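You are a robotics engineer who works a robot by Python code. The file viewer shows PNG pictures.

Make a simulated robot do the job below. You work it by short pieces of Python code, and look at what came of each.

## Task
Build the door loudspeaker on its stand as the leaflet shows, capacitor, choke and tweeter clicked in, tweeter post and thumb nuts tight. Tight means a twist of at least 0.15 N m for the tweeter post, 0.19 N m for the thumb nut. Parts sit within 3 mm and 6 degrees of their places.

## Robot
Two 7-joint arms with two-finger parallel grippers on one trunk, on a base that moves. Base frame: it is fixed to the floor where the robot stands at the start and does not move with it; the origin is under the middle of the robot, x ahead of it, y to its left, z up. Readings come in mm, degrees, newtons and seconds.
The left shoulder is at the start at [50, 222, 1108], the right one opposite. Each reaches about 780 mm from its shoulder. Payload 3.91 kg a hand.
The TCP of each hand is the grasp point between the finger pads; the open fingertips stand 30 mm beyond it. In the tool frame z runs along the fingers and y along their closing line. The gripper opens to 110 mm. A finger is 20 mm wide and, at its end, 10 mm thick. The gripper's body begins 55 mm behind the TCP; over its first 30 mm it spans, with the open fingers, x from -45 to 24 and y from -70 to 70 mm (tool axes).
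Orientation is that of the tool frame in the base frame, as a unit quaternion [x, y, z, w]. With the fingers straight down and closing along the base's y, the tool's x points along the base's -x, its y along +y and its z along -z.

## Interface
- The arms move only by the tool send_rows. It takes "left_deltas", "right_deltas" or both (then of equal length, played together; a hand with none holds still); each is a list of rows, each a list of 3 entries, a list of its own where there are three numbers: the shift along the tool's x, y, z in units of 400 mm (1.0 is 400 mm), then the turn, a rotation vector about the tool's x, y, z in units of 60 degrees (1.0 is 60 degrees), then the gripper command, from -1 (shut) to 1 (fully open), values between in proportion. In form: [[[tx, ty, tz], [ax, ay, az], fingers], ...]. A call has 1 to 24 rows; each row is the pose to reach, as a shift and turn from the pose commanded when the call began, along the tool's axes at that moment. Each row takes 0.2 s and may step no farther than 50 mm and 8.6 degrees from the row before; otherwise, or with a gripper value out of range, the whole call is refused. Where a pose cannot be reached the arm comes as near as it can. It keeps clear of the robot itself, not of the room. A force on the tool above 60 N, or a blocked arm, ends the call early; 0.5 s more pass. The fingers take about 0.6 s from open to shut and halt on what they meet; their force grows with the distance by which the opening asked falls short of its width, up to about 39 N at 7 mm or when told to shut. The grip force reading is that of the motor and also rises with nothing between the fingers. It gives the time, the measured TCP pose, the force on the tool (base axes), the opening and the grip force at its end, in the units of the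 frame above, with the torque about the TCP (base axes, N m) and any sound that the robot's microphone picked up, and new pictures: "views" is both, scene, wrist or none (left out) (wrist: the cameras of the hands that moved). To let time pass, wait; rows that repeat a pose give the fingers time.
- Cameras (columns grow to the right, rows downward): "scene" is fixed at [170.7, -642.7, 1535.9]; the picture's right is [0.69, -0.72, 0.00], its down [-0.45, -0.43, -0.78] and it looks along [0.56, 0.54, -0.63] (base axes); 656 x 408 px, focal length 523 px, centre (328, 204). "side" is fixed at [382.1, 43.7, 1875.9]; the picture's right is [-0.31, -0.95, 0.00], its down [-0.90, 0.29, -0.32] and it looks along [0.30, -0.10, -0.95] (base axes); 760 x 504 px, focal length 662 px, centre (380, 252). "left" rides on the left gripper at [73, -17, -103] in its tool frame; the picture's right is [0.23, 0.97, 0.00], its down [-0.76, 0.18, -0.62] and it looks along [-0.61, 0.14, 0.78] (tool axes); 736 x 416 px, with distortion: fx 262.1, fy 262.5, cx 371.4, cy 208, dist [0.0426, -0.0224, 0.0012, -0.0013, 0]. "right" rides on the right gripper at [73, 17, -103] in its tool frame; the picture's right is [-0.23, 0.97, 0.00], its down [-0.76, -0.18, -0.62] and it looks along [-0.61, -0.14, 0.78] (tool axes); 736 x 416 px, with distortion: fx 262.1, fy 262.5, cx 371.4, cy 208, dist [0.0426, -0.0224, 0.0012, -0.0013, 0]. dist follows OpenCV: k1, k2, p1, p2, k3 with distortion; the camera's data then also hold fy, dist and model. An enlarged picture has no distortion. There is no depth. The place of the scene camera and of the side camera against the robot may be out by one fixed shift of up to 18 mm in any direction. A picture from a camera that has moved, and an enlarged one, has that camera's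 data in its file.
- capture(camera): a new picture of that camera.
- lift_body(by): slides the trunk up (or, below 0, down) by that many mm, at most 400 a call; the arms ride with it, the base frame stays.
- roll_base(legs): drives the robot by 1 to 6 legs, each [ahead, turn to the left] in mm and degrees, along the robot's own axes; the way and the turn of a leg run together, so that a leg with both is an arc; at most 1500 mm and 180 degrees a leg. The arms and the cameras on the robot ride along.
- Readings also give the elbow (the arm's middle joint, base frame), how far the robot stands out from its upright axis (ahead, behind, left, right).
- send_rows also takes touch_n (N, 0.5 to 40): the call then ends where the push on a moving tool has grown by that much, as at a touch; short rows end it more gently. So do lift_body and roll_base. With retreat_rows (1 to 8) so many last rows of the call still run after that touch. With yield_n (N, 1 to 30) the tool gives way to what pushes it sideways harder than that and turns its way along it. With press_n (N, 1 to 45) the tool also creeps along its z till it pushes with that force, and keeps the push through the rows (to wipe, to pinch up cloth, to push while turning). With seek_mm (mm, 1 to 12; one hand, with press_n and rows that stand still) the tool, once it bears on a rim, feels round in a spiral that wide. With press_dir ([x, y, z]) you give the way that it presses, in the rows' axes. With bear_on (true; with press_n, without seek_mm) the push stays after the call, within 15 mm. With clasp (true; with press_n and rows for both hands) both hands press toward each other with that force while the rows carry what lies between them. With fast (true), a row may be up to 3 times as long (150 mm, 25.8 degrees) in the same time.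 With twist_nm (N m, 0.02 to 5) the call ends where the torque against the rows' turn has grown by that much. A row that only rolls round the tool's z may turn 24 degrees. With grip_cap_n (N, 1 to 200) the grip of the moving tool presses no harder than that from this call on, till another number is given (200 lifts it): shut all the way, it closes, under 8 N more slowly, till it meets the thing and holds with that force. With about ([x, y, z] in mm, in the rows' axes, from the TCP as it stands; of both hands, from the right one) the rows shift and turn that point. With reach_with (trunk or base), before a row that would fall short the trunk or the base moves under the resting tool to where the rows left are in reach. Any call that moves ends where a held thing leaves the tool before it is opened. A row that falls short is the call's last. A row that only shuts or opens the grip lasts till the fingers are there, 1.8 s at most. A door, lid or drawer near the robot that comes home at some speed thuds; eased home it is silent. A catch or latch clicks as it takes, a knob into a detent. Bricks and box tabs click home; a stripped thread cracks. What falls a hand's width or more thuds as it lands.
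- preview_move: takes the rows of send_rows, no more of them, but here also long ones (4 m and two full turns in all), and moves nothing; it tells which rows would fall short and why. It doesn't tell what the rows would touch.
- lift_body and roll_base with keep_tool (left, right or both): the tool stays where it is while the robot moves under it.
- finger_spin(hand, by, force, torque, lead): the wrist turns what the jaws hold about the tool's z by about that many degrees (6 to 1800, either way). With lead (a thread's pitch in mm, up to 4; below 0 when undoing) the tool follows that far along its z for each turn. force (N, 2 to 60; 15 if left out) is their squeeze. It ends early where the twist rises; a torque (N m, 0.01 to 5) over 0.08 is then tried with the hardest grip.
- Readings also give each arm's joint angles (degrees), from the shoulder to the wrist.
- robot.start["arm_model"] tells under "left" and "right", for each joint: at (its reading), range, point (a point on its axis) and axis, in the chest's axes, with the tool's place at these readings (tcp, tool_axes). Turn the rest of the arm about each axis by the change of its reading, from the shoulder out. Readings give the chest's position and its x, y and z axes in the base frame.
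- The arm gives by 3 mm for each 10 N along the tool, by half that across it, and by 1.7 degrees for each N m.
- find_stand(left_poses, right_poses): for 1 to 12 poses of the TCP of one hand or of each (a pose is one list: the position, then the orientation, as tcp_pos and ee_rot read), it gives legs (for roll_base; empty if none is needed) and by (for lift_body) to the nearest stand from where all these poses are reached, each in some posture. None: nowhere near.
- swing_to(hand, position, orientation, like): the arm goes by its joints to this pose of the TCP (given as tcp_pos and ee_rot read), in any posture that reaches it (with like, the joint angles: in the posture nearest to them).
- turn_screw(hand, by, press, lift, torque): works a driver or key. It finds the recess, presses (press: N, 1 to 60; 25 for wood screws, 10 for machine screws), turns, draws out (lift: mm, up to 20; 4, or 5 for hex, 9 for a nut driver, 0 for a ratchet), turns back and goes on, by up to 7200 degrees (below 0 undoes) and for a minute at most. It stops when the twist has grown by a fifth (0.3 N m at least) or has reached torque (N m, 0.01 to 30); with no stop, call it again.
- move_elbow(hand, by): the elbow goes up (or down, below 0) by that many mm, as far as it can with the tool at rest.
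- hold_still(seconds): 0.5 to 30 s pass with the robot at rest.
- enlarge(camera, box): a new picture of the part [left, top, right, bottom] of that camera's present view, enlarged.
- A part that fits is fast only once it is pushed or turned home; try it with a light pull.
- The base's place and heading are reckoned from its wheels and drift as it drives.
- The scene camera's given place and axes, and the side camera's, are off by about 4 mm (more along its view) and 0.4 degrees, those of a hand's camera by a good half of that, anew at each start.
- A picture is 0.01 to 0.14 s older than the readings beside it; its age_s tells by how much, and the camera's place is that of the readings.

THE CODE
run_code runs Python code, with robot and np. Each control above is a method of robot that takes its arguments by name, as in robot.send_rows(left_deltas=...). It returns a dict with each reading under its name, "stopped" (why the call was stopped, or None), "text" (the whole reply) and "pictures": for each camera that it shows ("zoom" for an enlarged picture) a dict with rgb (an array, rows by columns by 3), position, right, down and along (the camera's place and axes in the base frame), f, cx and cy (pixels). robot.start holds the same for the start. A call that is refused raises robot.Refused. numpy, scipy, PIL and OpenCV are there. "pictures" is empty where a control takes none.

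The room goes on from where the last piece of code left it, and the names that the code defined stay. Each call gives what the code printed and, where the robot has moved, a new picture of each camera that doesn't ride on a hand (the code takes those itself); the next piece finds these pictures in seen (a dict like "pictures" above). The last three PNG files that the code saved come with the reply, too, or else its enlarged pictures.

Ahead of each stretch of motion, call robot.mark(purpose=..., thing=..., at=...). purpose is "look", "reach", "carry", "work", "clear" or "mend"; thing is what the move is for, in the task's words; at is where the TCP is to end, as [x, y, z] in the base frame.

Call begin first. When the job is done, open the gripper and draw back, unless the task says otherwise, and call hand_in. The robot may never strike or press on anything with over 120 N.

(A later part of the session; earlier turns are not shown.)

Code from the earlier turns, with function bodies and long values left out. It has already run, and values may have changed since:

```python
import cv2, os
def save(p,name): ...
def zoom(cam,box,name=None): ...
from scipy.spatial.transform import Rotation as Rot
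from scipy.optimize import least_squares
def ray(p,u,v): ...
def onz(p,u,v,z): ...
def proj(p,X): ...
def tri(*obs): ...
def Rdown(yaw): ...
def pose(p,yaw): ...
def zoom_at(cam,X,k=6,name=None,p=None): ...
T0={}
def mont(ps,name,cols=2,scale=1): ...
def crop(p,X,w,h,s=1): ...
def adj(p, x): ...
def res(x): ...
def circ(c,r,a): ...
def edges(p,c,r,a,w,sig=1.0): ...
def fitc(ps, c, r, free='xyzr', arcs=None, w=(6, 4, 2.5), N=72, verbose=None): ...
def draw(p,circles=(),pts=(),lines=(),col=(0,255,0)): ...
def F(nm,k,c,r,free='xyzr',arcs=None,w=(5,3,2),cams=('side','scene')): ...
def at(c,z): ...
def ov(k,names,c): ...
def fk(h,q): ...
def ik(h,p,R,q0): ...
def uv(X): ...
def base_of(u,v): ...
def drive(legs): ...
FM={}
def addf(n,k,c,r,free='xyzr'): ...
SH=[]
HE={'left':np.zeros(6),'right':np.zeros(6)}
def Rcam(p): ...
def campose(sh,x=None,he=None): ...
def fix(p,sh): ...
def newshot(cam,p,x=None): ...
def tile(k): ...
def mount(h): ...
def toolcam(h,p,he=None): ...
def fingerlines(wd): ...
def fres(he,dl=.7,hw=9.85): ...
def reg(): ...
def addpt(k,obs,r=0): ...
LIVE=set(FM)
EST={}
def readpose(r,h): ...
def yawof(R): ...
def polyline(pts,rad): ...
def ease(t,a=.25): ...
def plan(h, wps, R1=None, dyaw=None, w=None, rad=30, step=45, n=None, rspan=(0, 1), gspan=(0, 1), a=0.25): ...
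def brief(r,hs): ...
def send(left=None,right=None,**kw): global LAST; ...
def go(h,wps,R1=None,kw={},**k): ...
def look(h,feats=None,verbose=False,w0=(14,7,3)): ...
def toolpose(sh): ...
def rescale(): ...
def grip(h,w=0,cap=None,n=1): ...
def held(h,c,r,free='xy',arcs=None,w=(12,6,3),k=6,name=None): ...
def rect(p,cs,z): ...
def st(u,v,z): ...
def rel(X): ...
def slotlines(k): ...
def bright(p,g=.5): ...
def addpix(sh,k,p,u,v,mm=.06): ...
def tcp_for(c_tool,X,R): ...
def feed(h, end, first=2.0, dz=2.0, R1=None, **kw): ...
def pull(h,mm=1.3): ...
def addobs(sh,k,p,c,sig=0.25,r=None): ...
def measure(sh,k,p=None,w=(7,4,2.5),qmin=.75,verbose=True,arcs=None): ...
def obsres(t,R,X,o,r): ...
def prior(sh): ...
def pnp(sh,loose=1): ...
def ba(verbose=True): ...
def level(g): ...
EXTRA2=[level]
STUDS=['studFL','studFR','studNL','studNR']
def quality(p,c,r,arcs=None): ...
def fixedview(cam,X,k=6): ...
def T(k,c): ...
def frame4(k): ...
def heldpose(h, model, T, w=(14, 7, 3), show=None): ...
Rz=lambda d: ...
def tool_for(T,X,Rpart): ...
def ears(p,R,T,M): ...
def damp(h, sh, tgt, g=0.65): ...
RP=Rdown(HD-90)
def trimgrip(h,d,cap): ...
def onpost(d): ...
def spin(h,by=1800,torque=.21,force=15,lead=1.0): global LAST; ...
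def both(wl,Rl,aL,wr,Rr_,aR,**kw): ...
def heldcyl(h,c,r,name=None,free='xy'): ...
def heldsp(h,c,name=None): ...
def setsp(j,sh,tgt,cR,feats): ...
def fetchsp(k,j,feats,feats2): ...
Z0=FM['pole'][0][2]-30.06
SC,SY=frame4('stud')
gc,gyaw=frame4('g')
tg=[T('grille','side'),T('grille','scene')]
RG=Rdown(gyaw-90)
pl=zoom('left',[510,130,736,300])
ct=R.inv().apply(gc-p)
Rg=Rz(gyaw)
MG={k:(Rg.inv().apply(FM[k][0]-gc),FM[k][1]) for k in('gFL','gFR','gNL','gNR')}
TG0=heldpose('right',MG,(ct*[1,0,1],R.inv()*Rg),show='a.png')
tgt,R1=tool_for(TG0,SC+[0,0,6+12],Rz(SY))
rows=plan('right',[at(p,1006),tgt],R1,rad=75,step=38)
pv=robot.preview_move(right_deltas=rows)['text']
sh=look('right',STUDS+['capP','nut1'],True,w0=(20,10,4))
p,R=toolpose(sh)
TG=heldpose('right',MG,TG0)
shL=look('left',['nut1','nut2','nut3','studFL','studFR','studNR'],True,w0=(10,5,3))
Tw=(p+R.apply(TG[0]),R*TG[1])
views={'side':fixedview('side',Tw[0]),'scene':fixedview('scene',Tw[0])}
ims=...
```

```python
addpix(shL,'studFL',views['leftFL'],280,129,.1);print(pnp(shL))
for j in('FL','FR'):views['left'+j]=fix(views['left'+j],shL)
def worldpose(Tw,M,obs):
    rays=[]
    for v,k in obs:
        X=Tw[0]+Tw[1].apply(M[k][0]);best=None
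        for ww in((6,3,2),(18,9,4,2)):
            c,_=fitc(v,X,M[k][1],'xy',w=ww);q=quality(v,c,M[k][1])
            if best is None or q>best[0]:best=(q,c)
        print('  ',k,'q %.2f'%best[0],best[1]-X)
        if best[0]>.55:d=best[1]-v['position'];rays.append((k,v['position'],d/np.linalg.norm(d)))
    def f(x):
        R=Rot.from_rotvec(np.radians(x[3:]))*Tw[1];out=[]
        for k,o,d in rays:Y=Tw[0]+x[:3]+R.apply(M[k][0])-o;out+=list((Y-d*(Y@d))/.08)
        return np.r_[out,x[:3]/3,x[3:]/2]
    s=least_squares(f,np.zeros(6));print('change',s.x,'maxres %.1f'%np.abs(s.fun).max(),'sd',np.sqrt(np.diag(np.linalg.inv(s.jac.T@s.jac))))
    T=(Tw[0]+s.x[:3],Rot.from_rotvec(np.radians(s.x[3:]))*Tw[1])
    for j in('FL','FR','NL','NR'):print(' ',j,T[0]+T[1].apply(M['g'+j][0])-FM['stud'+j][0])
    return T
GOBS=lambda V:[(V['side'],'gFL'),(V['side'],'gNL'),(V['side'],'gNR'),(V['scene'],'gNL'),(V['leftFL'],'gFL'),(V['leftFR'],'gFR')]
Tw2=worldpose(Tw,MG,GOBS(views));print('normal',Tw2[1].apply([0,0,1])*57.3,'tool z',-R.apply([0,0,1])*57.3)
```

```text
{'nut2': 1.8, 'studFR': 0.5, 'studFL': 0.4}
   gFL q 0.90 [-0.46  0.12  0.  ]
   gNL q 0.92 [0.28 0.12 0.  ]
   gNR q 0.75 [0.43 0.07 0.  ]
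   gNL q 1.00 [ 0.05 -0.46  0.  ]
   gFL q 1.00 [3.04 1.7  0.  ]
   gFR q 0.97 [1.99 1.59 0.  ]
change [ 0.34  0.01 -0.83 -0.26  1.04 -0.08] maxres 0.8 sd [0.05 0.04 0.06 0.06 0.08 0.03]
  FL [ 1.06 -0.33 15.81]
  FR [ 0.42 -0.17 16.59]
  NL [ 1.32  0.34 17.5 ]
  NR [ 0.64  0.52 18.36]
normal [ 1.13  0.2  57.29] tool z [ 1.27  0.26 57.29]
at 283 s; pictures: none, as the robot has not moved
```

```python
TG=(R.inv().apply(Tw2[0]-p),R.inv()*Tw2[1]);EST['right']=(p,R)
tgt,R1=tool_for(TG,SC+[0,0,6.2+2.5],Rz(SY))
go('right',[tgt],R1,n=3)
def grille_now(Tw):
    global shL
    V={'side':fixedview('side',Tw[0]),'scene':fixedview('scene',Tw[0])}
    for j in('FL','FR'):V['left'+j]=fix(zoom_at('left',Tw[0]+Tw[1].apply(MG['g'+j][0]),6,p=fix(shL['full'],shL)),shL)
    T=worldpose(Tw,MG,GOBS(V))
    mont([draw(v,[(T[0]+T[1].apply(MG['g'+j][0]),3.55) for j in('FL','FR','NL','NR')]+[FM[k] for k in STUDS]) for v in V.values()],'a.png');return T
Tw3=grille_now((SC+[0,0,8.7],Rz(SY)))
```

```text
t 283.8 stopped: None
  right [663.3, -82.9, 980.5] yaw -105.7 z-axis [-0.23  0.11] F [0.1, -0.3, -1.2] T [0.03, 0.03, -0.01] w 24.2 38.8 q [ 92.  11. -83.  93. -87.  98.  -9.]
  > right joints allow a turn about the tool's z of: [180.0, -160.0]
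   gFL q 0.83 [0.16 0.02 0.  ]
   gNL q 0.88 [ 0.17 -0.11  0.  ]
   gNR q 0.88 [ 0.32 -0.12  0.  ]
   gNL q 1.00 [ 0.21 -0.23  0.  ]
   gFL q 1.00 [0.51 0.14 0.  ]
   gFR q 1.00 [0.92 0.43 0.  ]
change [ 0.32 -0.09 -0.22  0.11  0.04  0.08] maxres 0.4 sd [0.04 0.04 0.06 0.06 0.08 0.03]
  FL [0.24 0.01 8.59]
  FR [ 0.4  -0.06  8.33]
  NL [ 0.25 -0.13  8.59]
  NR [ 0.37 -0.18  8.41]
at 284 s; pictures: scene, side, a.png
```

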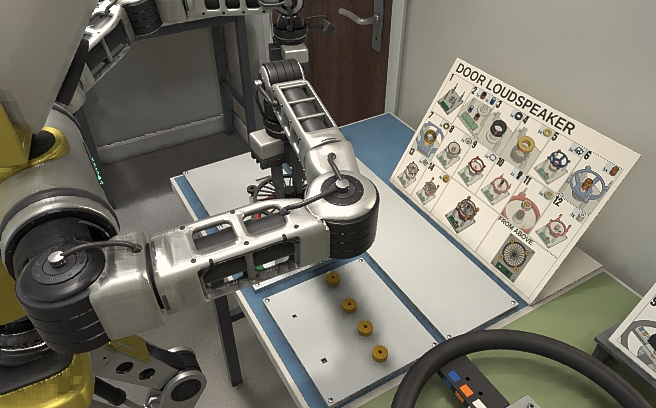

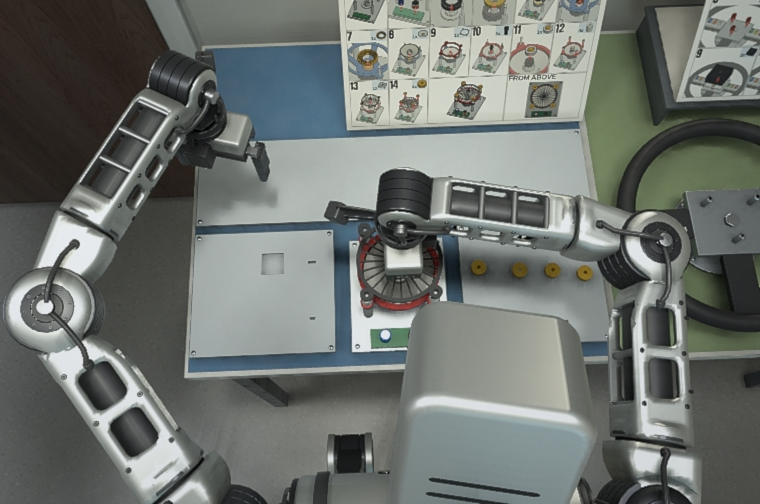

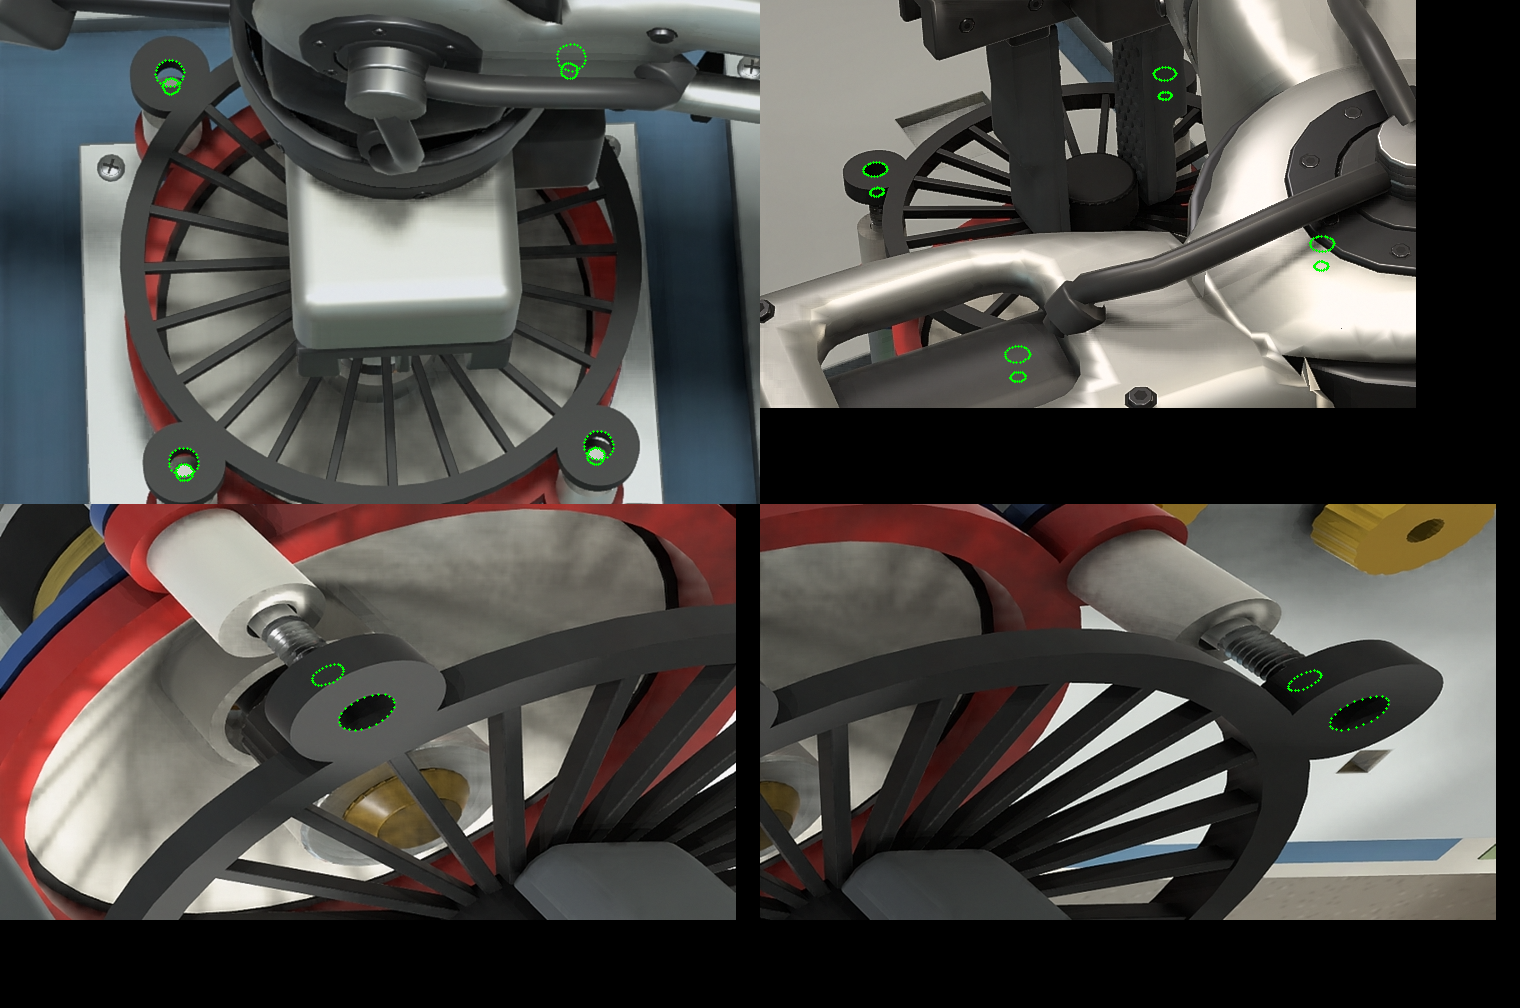

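```python
Rt=Tw3[1]*TG[1].inv();EST['right']=(Tw3[0]-Rt.apply(TG[0]),Rt)
seat=at(SC,Z0+96+6.1)-Rt.apply(TG[0])
robot.mark(purpose='carry',thing='grille',at=seat.tolist())
feed('right',seat-[.1,0,1.5],first=1.5,dz=2.5,touch_n=5)
Tw4=grille_now((at(SC,Z0+102.2),Rz(SY)));print(Tw4[0][2]-Z0)
```

```text
t 285.8 stopped: None
  right [662.3, -84.3, 964.7] yaw -105.7 z-axis [-0.25 -0.05] F [0.7, 1.3, 2.2] T [-0.08, 0.04, 0.01] w 24.2 38.2 q [ 91.  12. -84.  93. -89.  96.  -8.]
  > right joints allow a turn about the tool's z of: [180.0, -160.0]
   gFL q 0.45 [ 0.93 -0.5   0.  ]
   gNL q 0.42 [0.4  0.35 0.  ]
   gNR q 0.58 [ 0.26 -0.51  0.  ]
   gNL q 0.33 [0.46 0.92 0.  ]
   gFL q 0.58 [-0.58  0.25  0.  ]
   gFR q 0.63 [-0.68 -0.02  0.  ]
change [-0.54  0.12  1.56  0.35  1.68  0.1 ] maxres 0.8 sd [0.09 0.06 0.23 0.13 0.3  0.07]
  FL [-0.65  0.25 -6.78]
  FR [-0.46  0.16 -6.68]
  NL [-0.61  0.07 -3.92]
  NR [-0.46  0.   -3.74]
103.7580172238728
at 286 s; pictures: scene, side, a.png
```

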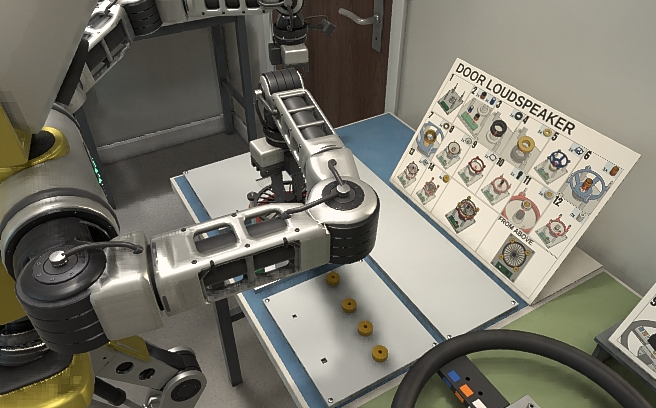

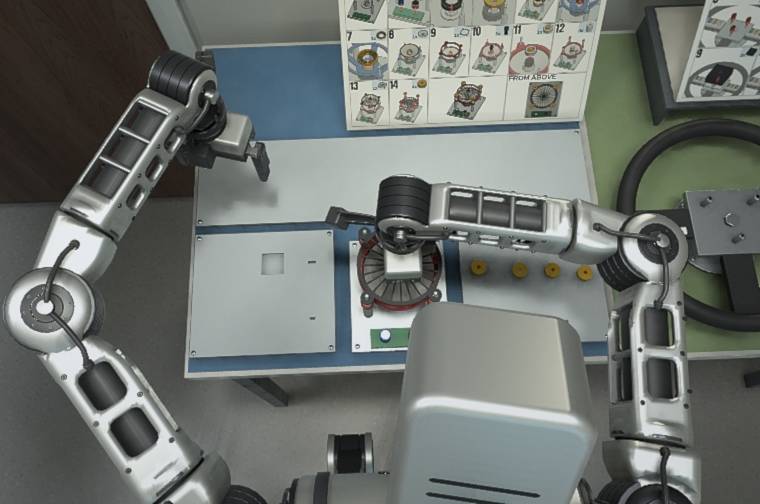

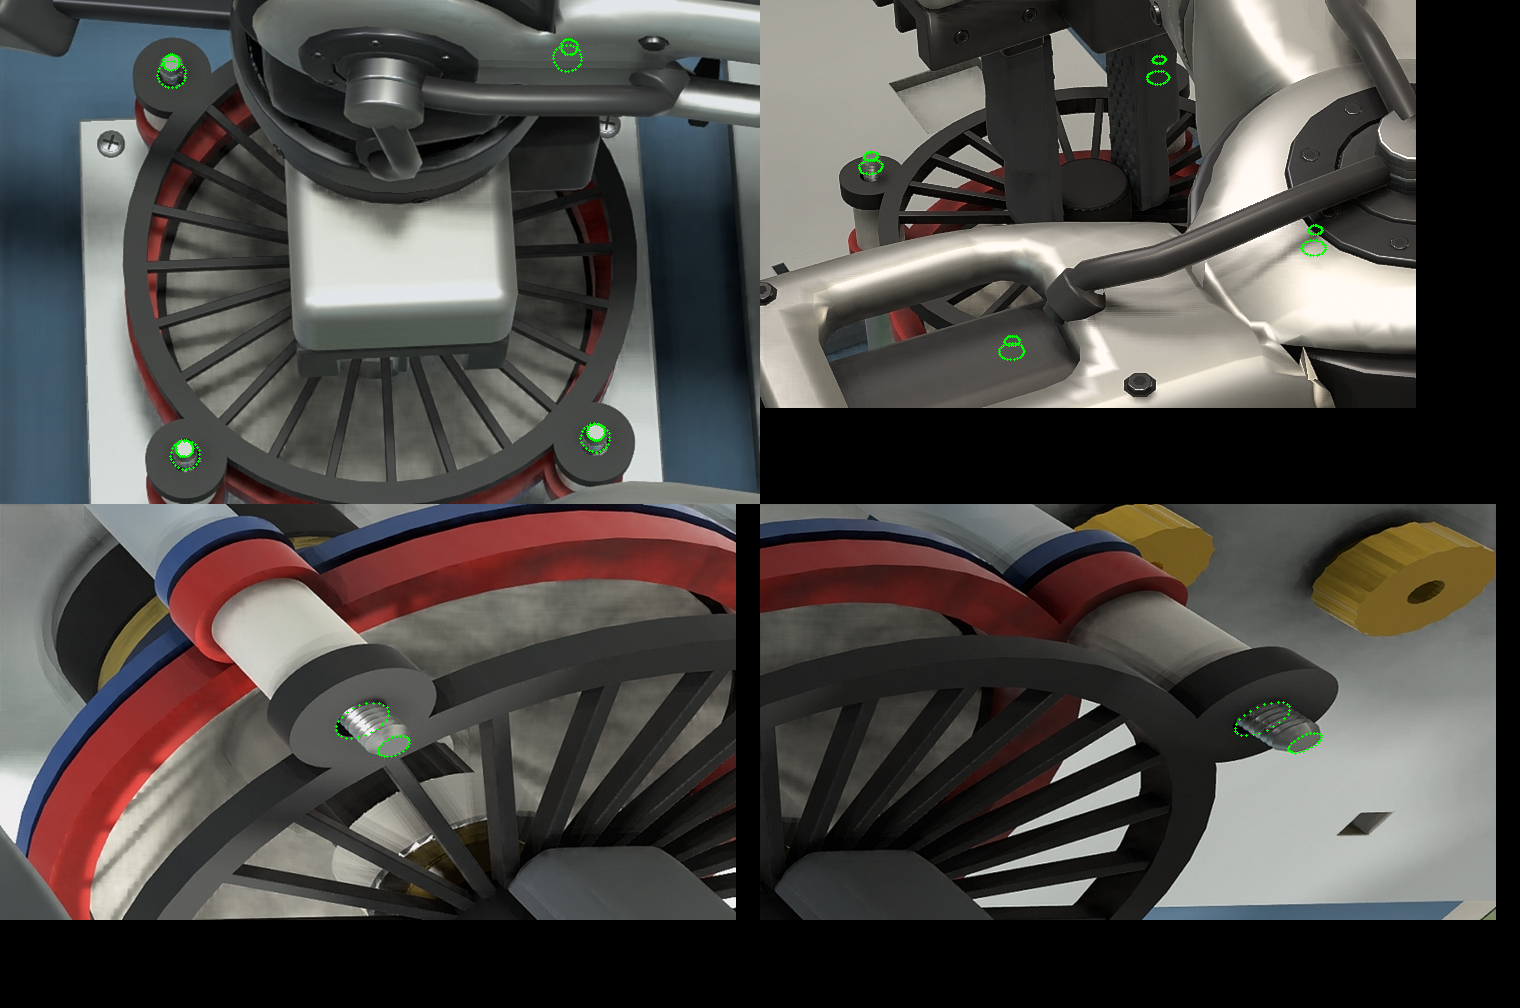

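```python
p,R=EST['right']=(at(SC,Z0+102)-Rt.apply(TG[0])-[0,0,.6],Rt)
robot.mark(purpose='clear',thing='grille',at=at(p,995).tolist())
grip('right',34)
def reachnut(k,feats,ztop=1000,dyaw=None,step=42):
    p,R=EST['right'];tgt=at(FM[k][0],Z0+2.8+30)
    robot.mark(purpose='reach',thing='thumb nut',at=tgt.tolist())
    hov=tgt+[0,0,24]
    rows=plan('right',[at(p,ztop),at(tgt,ztop),hov],RP,dyaw=dyaw,w=36,rad=[20,50],step=step)
    pv=robot.preview_move(right_deltas=rows)['text'];assert 'short' not in pv,pv
    send(right=rows)
    sh=look('right',[k]+feats,w0=(14,7,3));damp('right',sh,hov,.7)
    go('right',[tgt],RP,step=11)
    sh=look('right',[k]+feats,w0=(14,7,3));p,R=EST['right']=toolpose(sh);ct=R.inv().apply(FM[k][0]-p);print(k,'in tool',ct,'tips over tray',p[2]-30-Z0)
    return sh,ct
sh,ct=reachnut('nut1',['nut2','nut3'])
save(draw(fix(sh['z']['nut1'],sh),[FM['nut1']]),'b.png')
shL=look('left',['nut2','studFL','studFR','studNR'],w0=(10,5,3))
def earviews(z):
    V={'side':fixedview('side',at(SC,z)),'scene':fixedview('scene',at(SC,z))}
    for j in('FL','FR','NR'):V['left'+j]=fix(zoom_at('left',at(FM['stud'+j][0],z),6,p=fix(shL['full'],shL)),shL)
    return V
V_=earviews(Z0+102)
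mont([draw(v,[(at(FM[k][0],Z0+102),10.5) for k in STUDS]) for v in V_.values()],'a.png')
```

```text
t 286.4 stopped: None
  right [662.7, -83.2, 963.6] yaw -105.7 z-axis [-0.34 -0.12] F [0.4, -0.4, 0.6] T [-0.05, 0.02, -0.02] w 34.6 0.0 q [ 91.  12. -84.  93. -89.  96.  -8.]
  > right joints allow a turn about the tool's z of: [180.0, -160.0]
t 288.7 stopped: None
  right [640.7, -215.4, 886.2] yaw -105.7 z-axis [-0.11 -0.23] F [0.5, 0.4, -0.1] T [-0.02, -0.04, 0.01] w 35.7 0.1 q [ 82.  35. -88. 105. -97.  89. -21.]
  > right joints allow a turn about the tool's z of: [190.0, -150.0]
pnp {'nut1': 0.2, 'nut2': 0.5} [ 0.64 -0.59  0.16 -0.02 -0.02 -0.  ] missed ['nut3']
t 289.7 stopped: None
  right [641.1, -213.5, 864.1] yaw -106.1 z-axis [ 0.14 -0.18] F [0.0, -0.1, 0.6] T [-0.02, -0.03, -0.02] w 35.7 0.0 q [ 80.  35. -90. 104. -99.  87. -20.]
  > right joints allow a turn about the tool's z of: [190.0, -150.0]
pnp {'nut1': 1.7} [ 0.07 -0.38  1.45 -0.04  0.01  0.  ] missed ['nut2', 'nut3']
nut1 in tool [-0.03  0.47 18.62] tips over tray 2.693388493251632
pnp {'studFR': 0.8} [ 0.6  -0.01 -0.61  0.04 -0.06  0.04] missed ['nut2', 'studFL', 'studNR']
at 290 s; pictures: scene, side, b.png, a.png
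```

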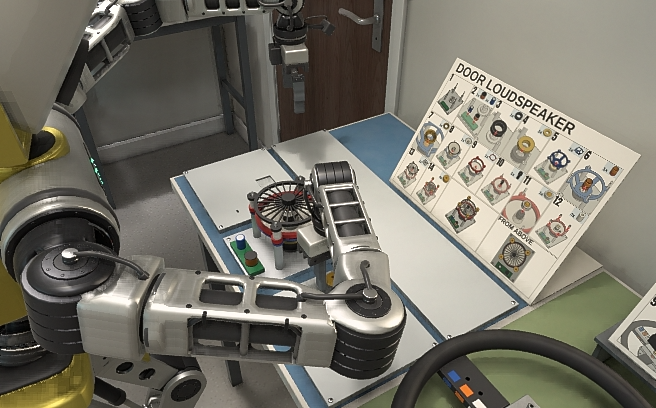

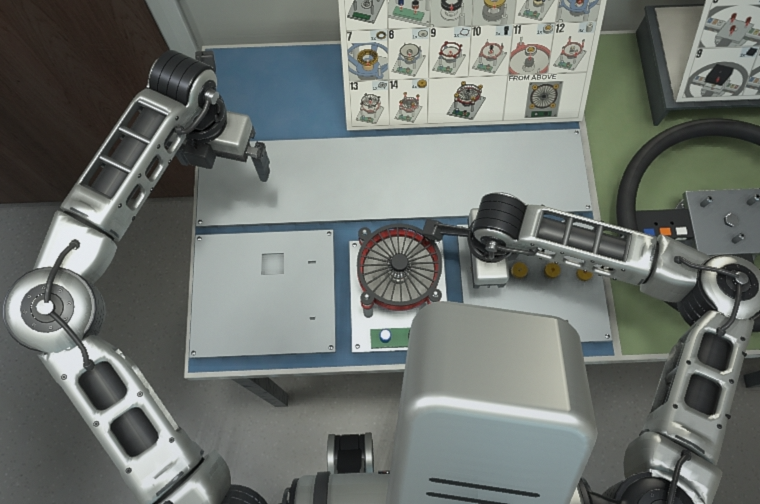

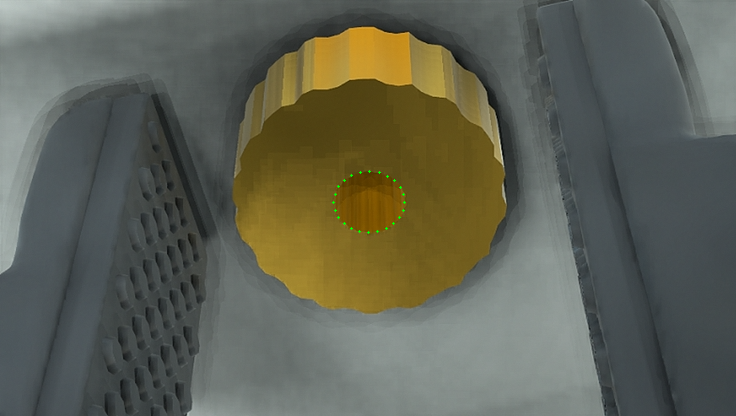

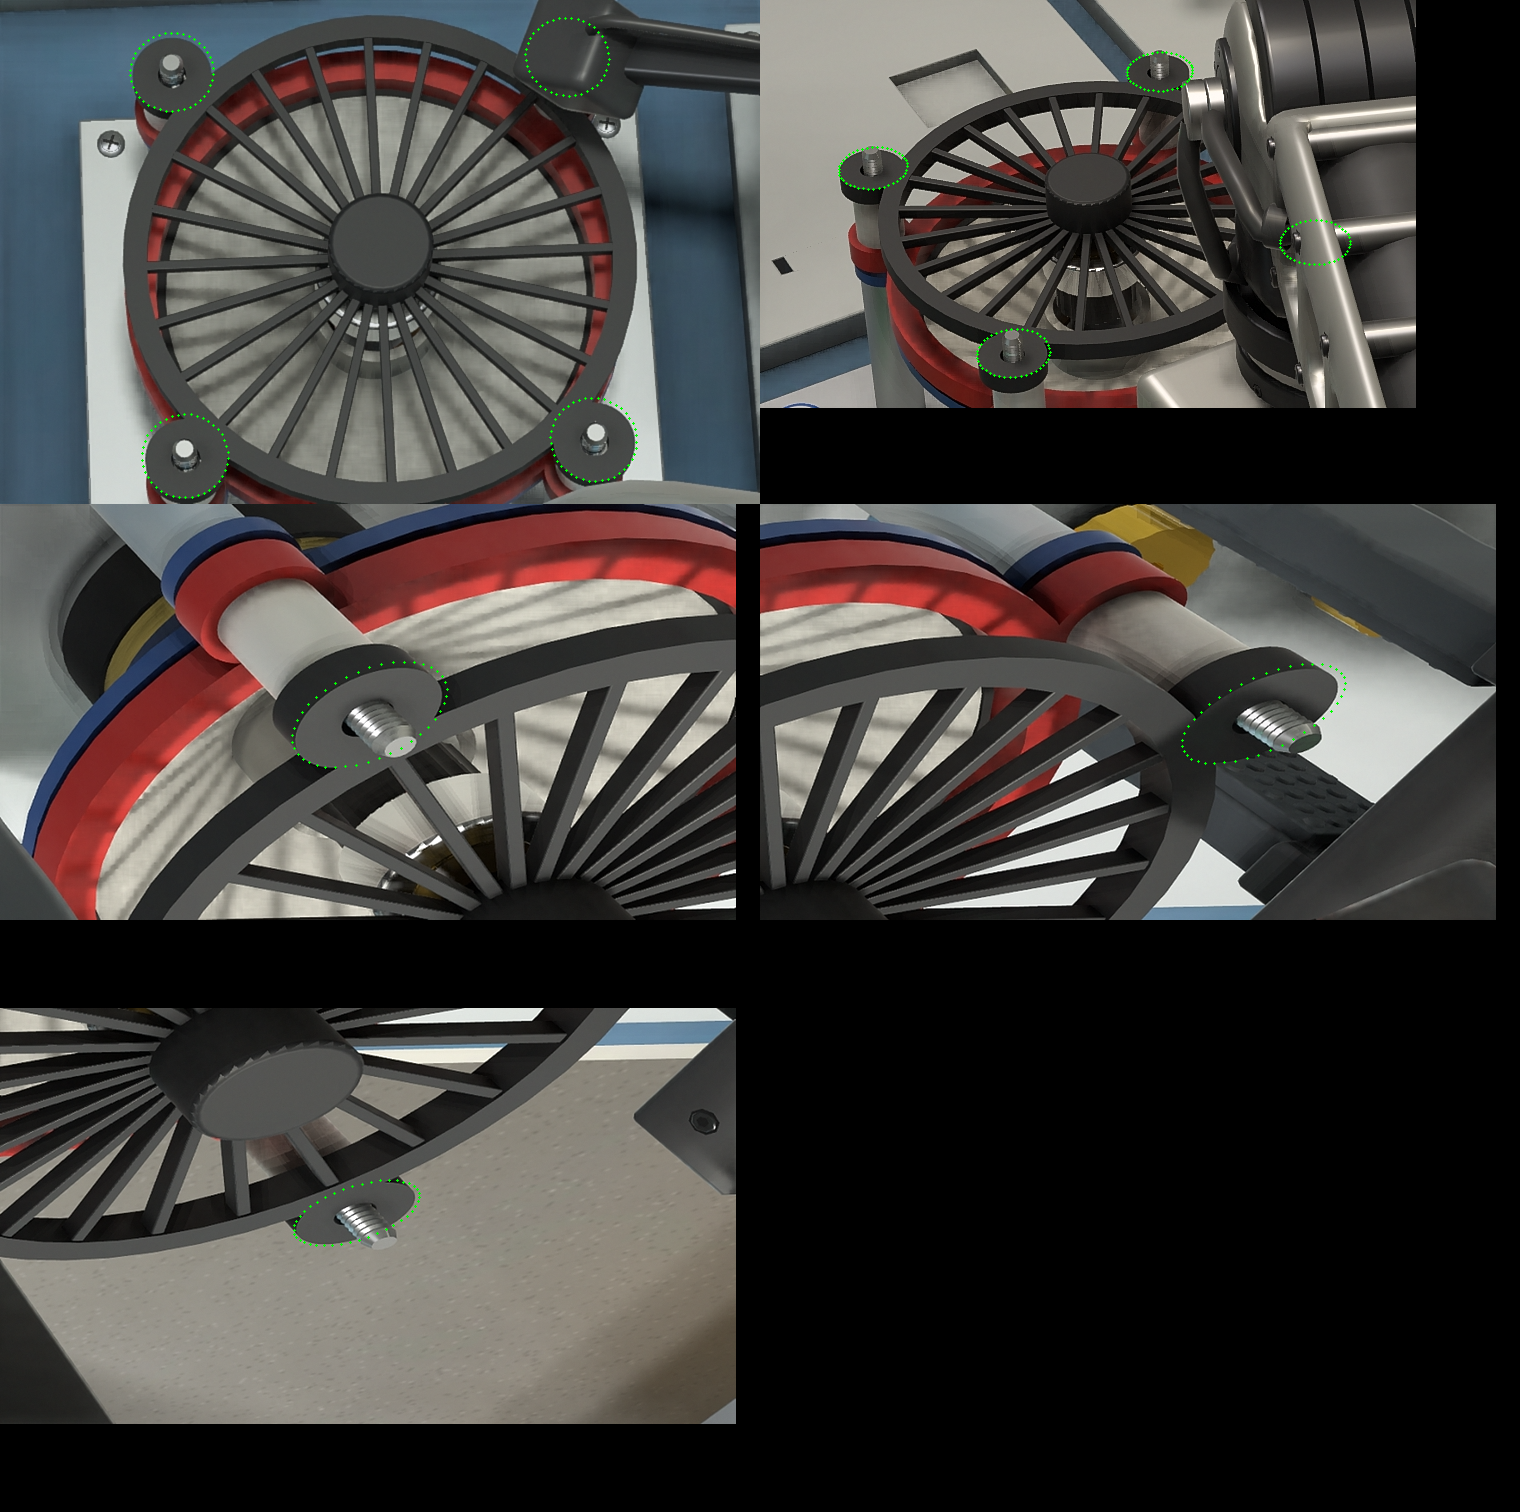

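```python
NH=FM['nut1'][0][2]-Z0;print('nut height',NH)
def heldnut(c,name=None):
    full=toolcam('right',robot.capture(camera='right')['pictures']['right']);p=toolcam('right',zoom_at('right',c,5,p=full))
    c1,_=fitc(p,c,3.2,'xy',w=(10,5,2.5),verbose='hole')
    c2,r2=fitc(p,c1,12.2,'xyr',[[(-55,55),(125,235)]],w=(6,4),N=200,verbose='rim')
    if name:save(draw(p,[(c1,3.2),(c2,r2)]),name)
    return c1
def carrynut(k,j,ct,feats):
    assert abs(ct[0])<2.5 and abs(ct[1])<2.5 and 16.5<ct[2]<21
    if abs(ct[0])>.6:trimgrip('right',[ct[0]*.9,ct[1]*.7,0],25)
    else:grip('right',0,cap=25)
    cN=heldnut([0,0,ct[2]],'a.png');LIVE.discard(k);p=EST['right'][0]
    tgt=tcp_for(cN+[0,0,NH],FM['stud'+j][0]+[0,0,5],RP)
    robot.mark(purpose='carry',thing='thumb nut',at=tgt.tolist())
    rows=plan('right',[at(p,1003),at(tgt,1003),tgt],RP,rad=[55,20],step=38)
    pv=robot.preview_move(right_deltas=rows)['text'];assert 'short' not in pv,pv
    send(right=rows)
    sh=look('right',feats,w0=(20,10,4));p,R=toolpose(sh);cN=heldnut(cN)
    print('over stud',p+R.apply(cN+[0,0,NH])-FM['stud'+j][0],np.sqrt(np.diag(sh.get('cov',np.eye(6)))));save(sh['full'],'b.png')
    return sh,tgt,cN
sh,tgt,cN=carrynut('nut1','FL',ct,STUDS+['capP'])
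```

```text
nut height 14.076109997991239
t 290.6 stopped: None
  right [641.0, -213.7, 864.0] yaw -105.9 z-axis [0.25 0.05] F [0.6, -0.6, 0.1] T [-0.03, 0.0, 0.02] w 24.2 22.5 q [ 80.  35. -90. 104. -99.  87. -20.]
  > right joints allow a turn about the tool's z of: [190.0, -150.0]
hole [ 0.06 -0.11 18.62] dia 6.40 n 72 med 0.26
rim [ 0.11 -0.25 18.62] dia 24.58 n 122 med 1.06
t 293.5 stopped: None
  right [725.0, -49.0, 977.5] yaw -106.1 z-axis [0. 0.] F [-0.7, 0.3, -0.6] T [-0.01, -0.02, -0.04] w 24.2 22.9 q [ 93.  -1. -84.  71. -89.  97. -18.]
  > right joints allow a turn about the tool's z of: [190.0, -150.0]
pnp {'studNL': 0.7} [ 0.01 -0.73 -0.12 -0.02 -0.    0.02] missed ['studFL', 'studFR', 'studNR', 'capP']
hole [ 0.03 -0.07 18.62] dia 6.40 n 72 med 0.27
rim [ 0.12 -0.21 18.62] dia 24.57 n 121 med 0.99
over stud [0.89 0.46 6.17] [0.7  0.43 0.74 0.12 0.11 0.12]
at 293 s; pictures: scene, side, a.png, b.png
```

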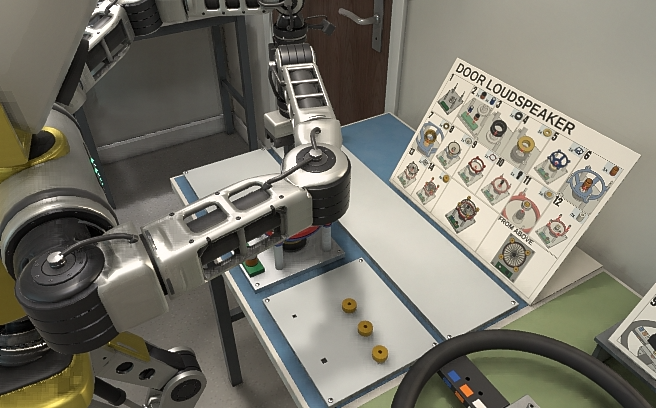

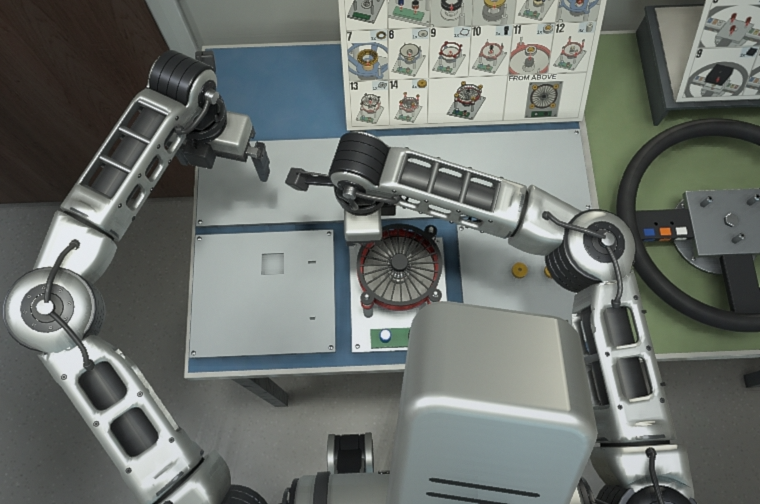

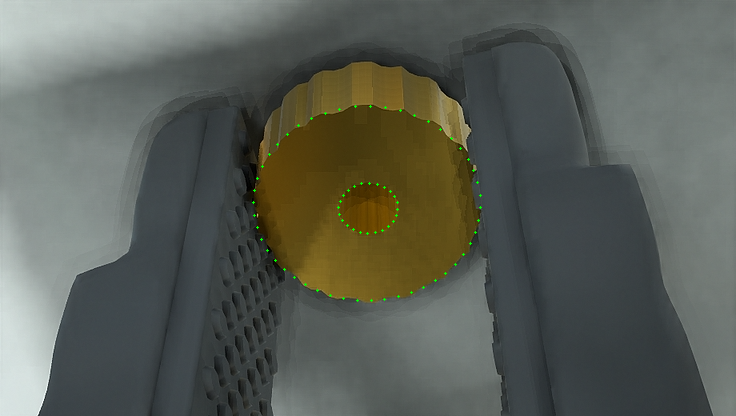

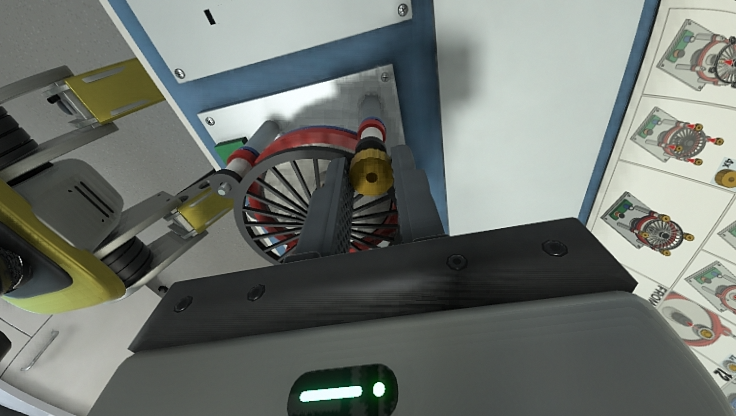

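```python
fullR=fix(sh['full'],sh);SCR={}
for k,(u,v) in {'sFL':(384,76),'sNL':(210,121),'tN':(180,73),'tF':(404,9)}.items():SCR[k]=onz(fullR,u,v,Z0+1.2)
S0=fix(SH[0]['full'],SH[0])
for k,(u,v) in {'sFR':(435.3,240.8),'sNR':(442,343),'rNLs':(466.6,342),'rFLs':(462.4,228.5)}.items():SCR[k]=onz(S0,u,v,Z0+1.2)
def darkc(p,X,rad=3.3):
    # centroid of the screw's dark cross
    uv=proj(p,circ(X,rad,np.linspace(0,6.28,24)));m=np.zeros(p['rgb'].shape[:2],np.uint8);cv2.fillPoly(m,[np.round(uv).astype(np.int32)],1)
    g=p['rgb'].mean(2);v=g[m>0];lo,hi=np.percentile(v,5),np.percentile(v,65);w=np.clip((lo+.5*(hi-lo)-g)/(.25*(hi-lo)+1e-6),0,1)*m
    yy,xx=np.indices(g.shape);return (w*xx).sum()/w.sum(),(w*yy).sum()/w.sum()
ims=[]
side_src={'sFL':T0['pole']['side'],'sFR':T0['pole']['side'],'sNL':T0['slotL']['side'],'sNR':T0['slotR']['side'],'tN':T0['cap']['side'],'tF':T0['choke']['side'],'rNLs':T0['post']['side'],'rFLs':T0['nut1']['side']}
for k,X in SCR.items():
    pz=fix(side_src[k],SH[0]);u,v=proj(pz,X)[0]
    if not(20<u<740 and 20<v<484):pz=fixedview('side',X)
    c,r=fitc(pz,at(X,Z0+.8),4.2,'xyr',w=(8,4,2),verbose=k);SCR[k]=c;ims.append(draw(crop(pz,c,60,60,4),[(c,r)]))
for k in('sFL','sNL','tN','tF'):
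    sh['z'][k]=zoom_at('right',SCR[k],6,p=fullR);ims.append(draw(crop(fix(sh['z'][k],sh),SCR[k],120,120,2),[(SCR[k],4.2)]))
mont(ims,'a.png',4)
pl=fix(zoom_at('left',FM['studFL'][0]+[0,0,8],6,p=fix(shL['full'],shL)),shL);p,R=toolpose(sh)
save(draw(pl,[FM['studFL'],(p+R.apply(cN+[0,0,NH]),12.3),(p+R.apply(cN),12.3),(p+R.apply(cN),3.2)]),'b.png')
```

```text
sFL [745.48 -35.4  832.07] dia 7.93 n 72 med 0.18
sNL [582.05  11.25 832.07] dia 7.80 n 72 med 0.21
tN [593.61  51.6  832.07] dia 7.89 n 72 med 0.15
tF [781.54  -0.93 832.07] dia 6.98 n 51 med 0.49
sFR [ 709.91 -165.98  832.07] dia 7.27 n 54 med 0.57
sNR [ 543.68 -118.77  832.07] dia 4.80 n 45 med 0.51
rNLs [ 534.54 -156.09  832.07] dia 5.62 n 46 med 0.51
rFLs [ 717.23 -214.46  832.07] dia 7.98 n 72 med 0.19
at 293 s; pictures: a.png, b.png
```

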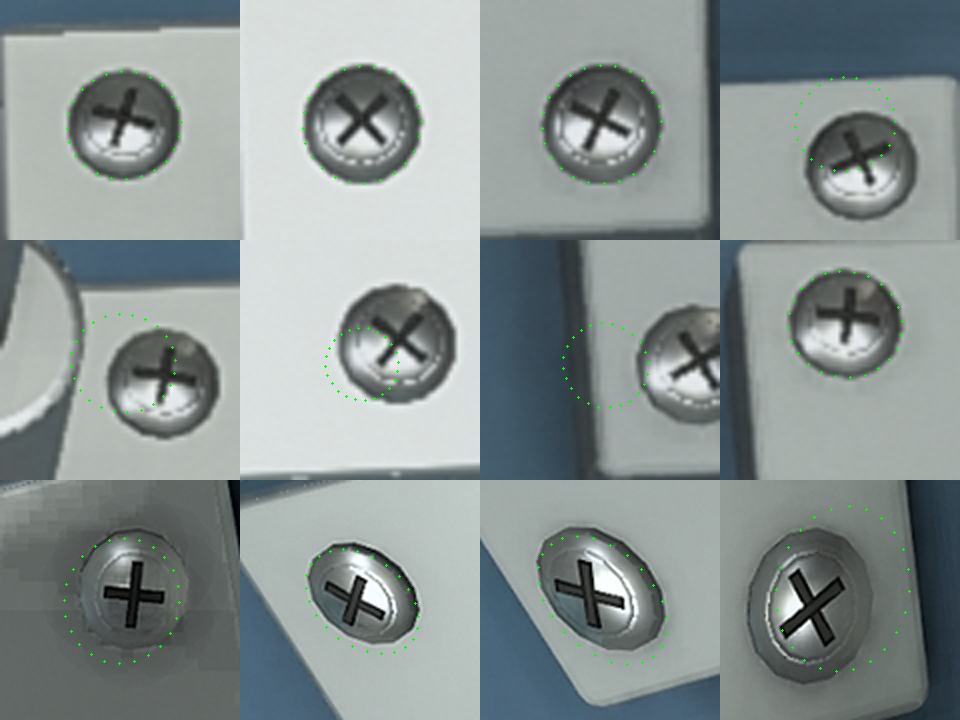

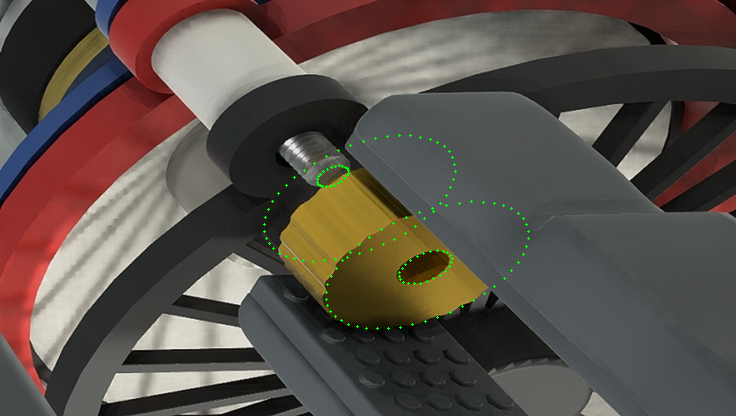

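```python
man={'tF':(141,165),'sFR':(163,143),'sNR':(158,103),'rNLs':(217,125)}
for n,(k,X) in enumerate(SCR.items()):
    pz=fix(side_src[k],SH[0]);u,v=proj(pz,X)[0]
    if not(20<u<740 and 20<v<484):pz=fixedview('side',X)
    if k in man:X=onz(crop(pz,X,60,60,4),*man[k],Z0+.2)
    else:X=onz(pz,*proj(pz,X)[0],Z0+.2)
    c,r=fitc(pz,X,3.96,'xy',w=(3,2),verbose=k);FM[k]=[c,3.96];addobs(SH[0],k,pz,c)
    ps=fixedview('scene',c) if False else None
def level2(g):return np.array([(g(k)[2]-(g('pole')[2]-30.06+.2))/.15 for k in SCR])
EXTRA2[:]=[level,level2]
for k in('sFL','sNL','tN','tF'):measure(sh,k,w=(8,4,2.5),qmin=.6)
print(pnp(sh));p,R=toolpose(sh);print('over stud',p+R.apply(cN+[0,0,NH])-FM['studFL'][0],np.sqrt(np.diag(sh['cov'])))
c,_=fitc(pl,p+R.apply(cN),3.2,'xy',w=(4,2));print('left camera: hole',c-(p+R.apply(cN)))
```

```text
sFL [745.68 -35.44 831.47] dia 7.92 n 72 med 0.12
sNL [582.17  11.24 831.47] dia 7.92 n 72 med 0.24
tN [593.73  51.61 831.47] dia 7.92 n 72 med 0.24
tF [778.37  -1.1  831.47] dia 7.92 n 72 med 0.23
sFR [ 707.8  -168.19  831.47] dia 7.92 n 72 med 0.20
sNR [ 544.3  -121.49  831.47] dia 7.92 n 72 med 0.22
rNLs [ 532.76 -161.91  831.47] dia 7.92 n 72 med 0.24
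rFLs [ 717.42 -214.61  831.47] dia 7.92 n 72 med 0.24
   sFL q 0.87 dd 0.015 
   sNL q 0.92 dd -0.036 
   tN q 0.90 dd -0.037 
   tF q 1.00 dd -0.007 
{'studNL': 0.6, 'sFL': 2.4, 'sNL': 2.3, 'tN': 2.7, 'tF': 1.1}
over stud [-0.15  0.17  5.13] [0.26 0.2  0.13 0.05 0.05 0.02]
left camera: hole [-0.23 -0.27  0.  ]
at 293 s; pictures: none, as the robot has not moved
```

```python
for k in SCR:
    for s_ in SH[2:]:
        if k in s_['obs']:o=s_['obs'][k];s_['obs'][k]=(o[0],o[1],o[2]*2,0,1e3)
_measure=measure
def measure(sh,k,**kw):
    if k in SCR:kw['qmin']=.65
    g=_measure(sh,k,**kw)
    if g and k in SCR:o=sh['obs'][k];sh['obs'][k]=(o[0],o[1],o[2]*2,0,1e3)
    return g
def setnut(j,sh,tgt,cN,feats):
    damp('right',sh,tgt,.85)
    seat=tcp_for(cN+[0,0,NH],FM['stud'+j][0]-[0,0,3],RP)
    robot.mark(purpose='work',thing='thumb nut',at=(seat-[0,0,4]).tolist())
    feed('right',seat-[.15,0.05,1.2],first=1.5,dz=1.6,R1=RP,touch_n=4)
    sh=look('right',feats,w0=(20,10,4));p,R=EST['right']=toolpose(sh);cN=heldnut(cN)
    d=p+R.apply(cN+[0,0,NH])-FM['stud'+j][0];print('nut on stud',d,'tilt',R.apply([0,0,1])[:2]*57.3);return sh,d
sh,d=setnut('FL',sh,tgt,cN,['studNL','sFL','sNL','tN','tF'])
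pl=fix(zoom_at('left',FM['studFL'][0]+[0,0,8],6,p=fix(shL['full'],shL)),shL);p,R=toolpose(sh)
save(draw(pl,[(p+R.apply(cN),12.3),(p+R.apply(cN),3.2)]),'b.png')
```

```text
t 294.9 stopped: None
  right [724.7, -49.1, 970.4] yaw -105.6 z-axis [-0.07  0.09] F [-1.0, -0.1, -1.2] T [0.0, 0.02, 0.02] w 24.2 22.8 q [ 92.  -1. -84.  71. -90.  96. -19.]
  > right joints allow a turn about the tool's z of: [190.0, -150.0]
pnp {'studNL': 0.6, 'sFL': 0.9, 'sNL': 0.4, 'tN': 0.8, 'tF': 0.3} [-1.28  0.35  0.07 -0.04 -0.08 -0.01] missed []
hole [ 0.19 -0.07 18.62] dia 6.40 n 72 med 0.28
rim [ 0.28 -0.2  18.62] dia 24.55 n 122 med 0.94
nut on stud [ 0.09  0.17 -3.24] tilt [-0.03  0.04]
at 295 s; pictures: scene, side, b.png
```

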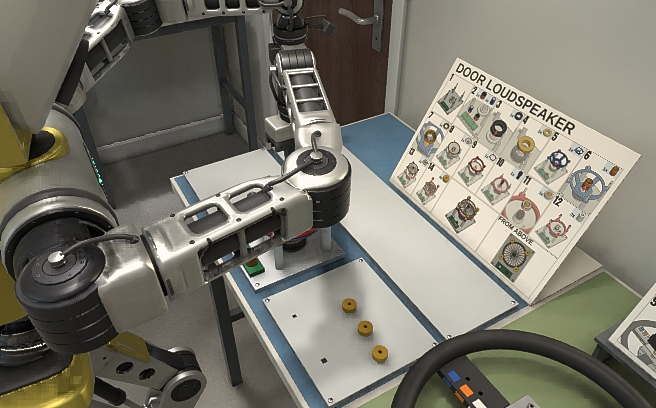

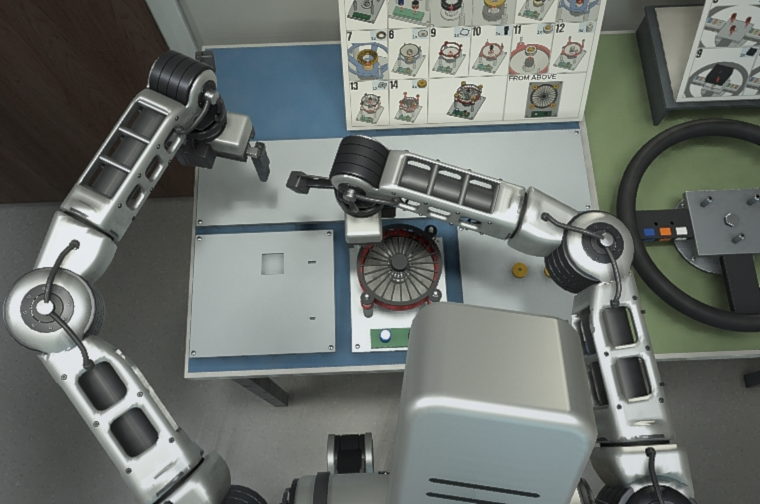

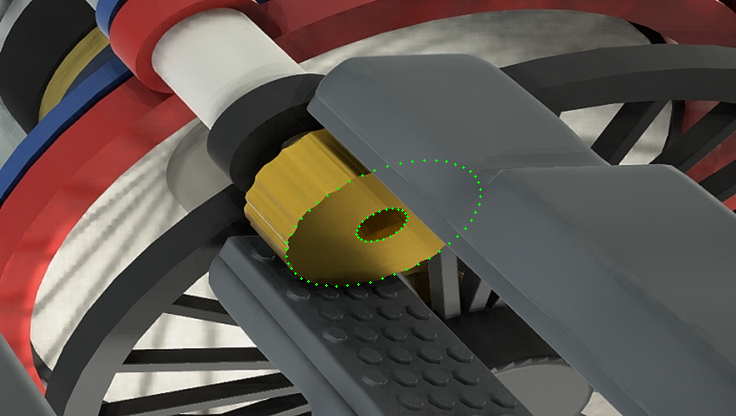

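```python
import inspect
robot.mark(purpose='work',thing='thumb nut',at=[724.2,-49.1,966])
p=EST['right'][0]
r=send(right=[[[0,0,z/400],[0,0,0],-1] for z in (0.8,1.6,2.4)],touch_n=3.5)
feats=STUDS+['capP','sFL','sNL','sFR','sNR','rNLs','rFLs','tN','tF','nut3','nut4']
sh=look('right',feats,w0=(20,10,4));p,R=EST['right']=toolpose(sh);cN=heldnut(cN)
print(p+R.apply(cN+[0,0,NH])-FM['studFL'][0], cN)
print(r['text'])
```

```text
t 296.1 stopped: stopped in row 3 (right hand): the force on the tool changed by as much as was asked; the commanded pose now lies on the row's line, as far along as the tool got
  right [724.7, -49.1, 970.4] yaw -105.7 z-axis [-0.07  0.09] F [-0.2, 1.0, 0.0] T [0.01, -0.02, 0.03] w 24.2 22.6 q [ 92.  -1. -84.  71. -90.  96. -19.]
  > right joints allow a turn about the tool's z of: [190.0, -150.0]
  > stopped in row 3 (right hand): the force on the tool changed by as much as was asked; the commanded pose now lies on the row's line, as far along as the tool got
pnp {'studNL': 0.6, 'sFL': 1.1, 'sNL': 0.4, 'tN': 0.8, 'tF': 0.5} [-1.23  0.39  0.01 -0.03 -0.07 -0.01] missed ['studFL', 'studFR', 'studNR', 'capP', 'sFR', 'sNR', 'rNLs', 'rFLs', 'nut3', 'nut4']
hole [ 0.19 -0.07 18.62] dia 6.40 n 72 med 0.31
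rim [ 0.27 -0.21 18.62] dia 24.53 n 122 med 1.11
[ 0.11  0.18 -3.21] [ 0.19 -0.07 18.62]
clock: 296.1
left_tcp_pos: [865.9, 119.1, 1020.0]
left_ee_rot: [0.963, -0.268, -0.001, 0.0]
left_wrist_force: [0.2, 0.2, 0.5]
left_torque: [-0.03, 0.0, 0.01]
left_grip_width: 109.9
left_gripper_force: 0.1
left_joint angles: [110.4, 37.6, -107.7, 68.5, -73.3, 91.5, 13.6]
left_elbow: [649.4, 308.8, 1197.1]
right_tcp_pos: [724.7, -49.1, 970.4]
right_ee_rot: [0.797, 0.604, 0.0, -0.001]
right_wrist_force: [-0.2, 1.0, 0.0]
right_torque: [0.01, -0.02, 0.03]
right_grip_width: 24.2
right_gripper_force: 22.6
right_joint angles: [92.1, -0.8, -84.4, 70.9, -89.7, 96.0, -18.7]
right_elbow: [546.3, -277.3, 1130.1]
right joints allow a turn about the tool's z of: [190.0, -150.0]
trunk travel left (down, up): [-359.0, 124.0]
robot x, y, heading: [269.7, 15.4, -16.2]
stands out: [647.0, 293.0, 457.0, 293.0]
chest position: [267.7, 11.5, 1116.9]
chest axes: [[0.9614, -0.2753, 0.0001], [0.2753, 0.9614, -0.0001], [-0.0001, 0.0001, 1.0]]
stopped in row 3 (right hand): the force on the tool changed by as much as was asked; the commanded pose now lies on the row's line, as far along as the tool got
at 296 s; pictures: scene, side, 1109_zoom.png, 1110_zoom.png, 1112_zoom.png
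```

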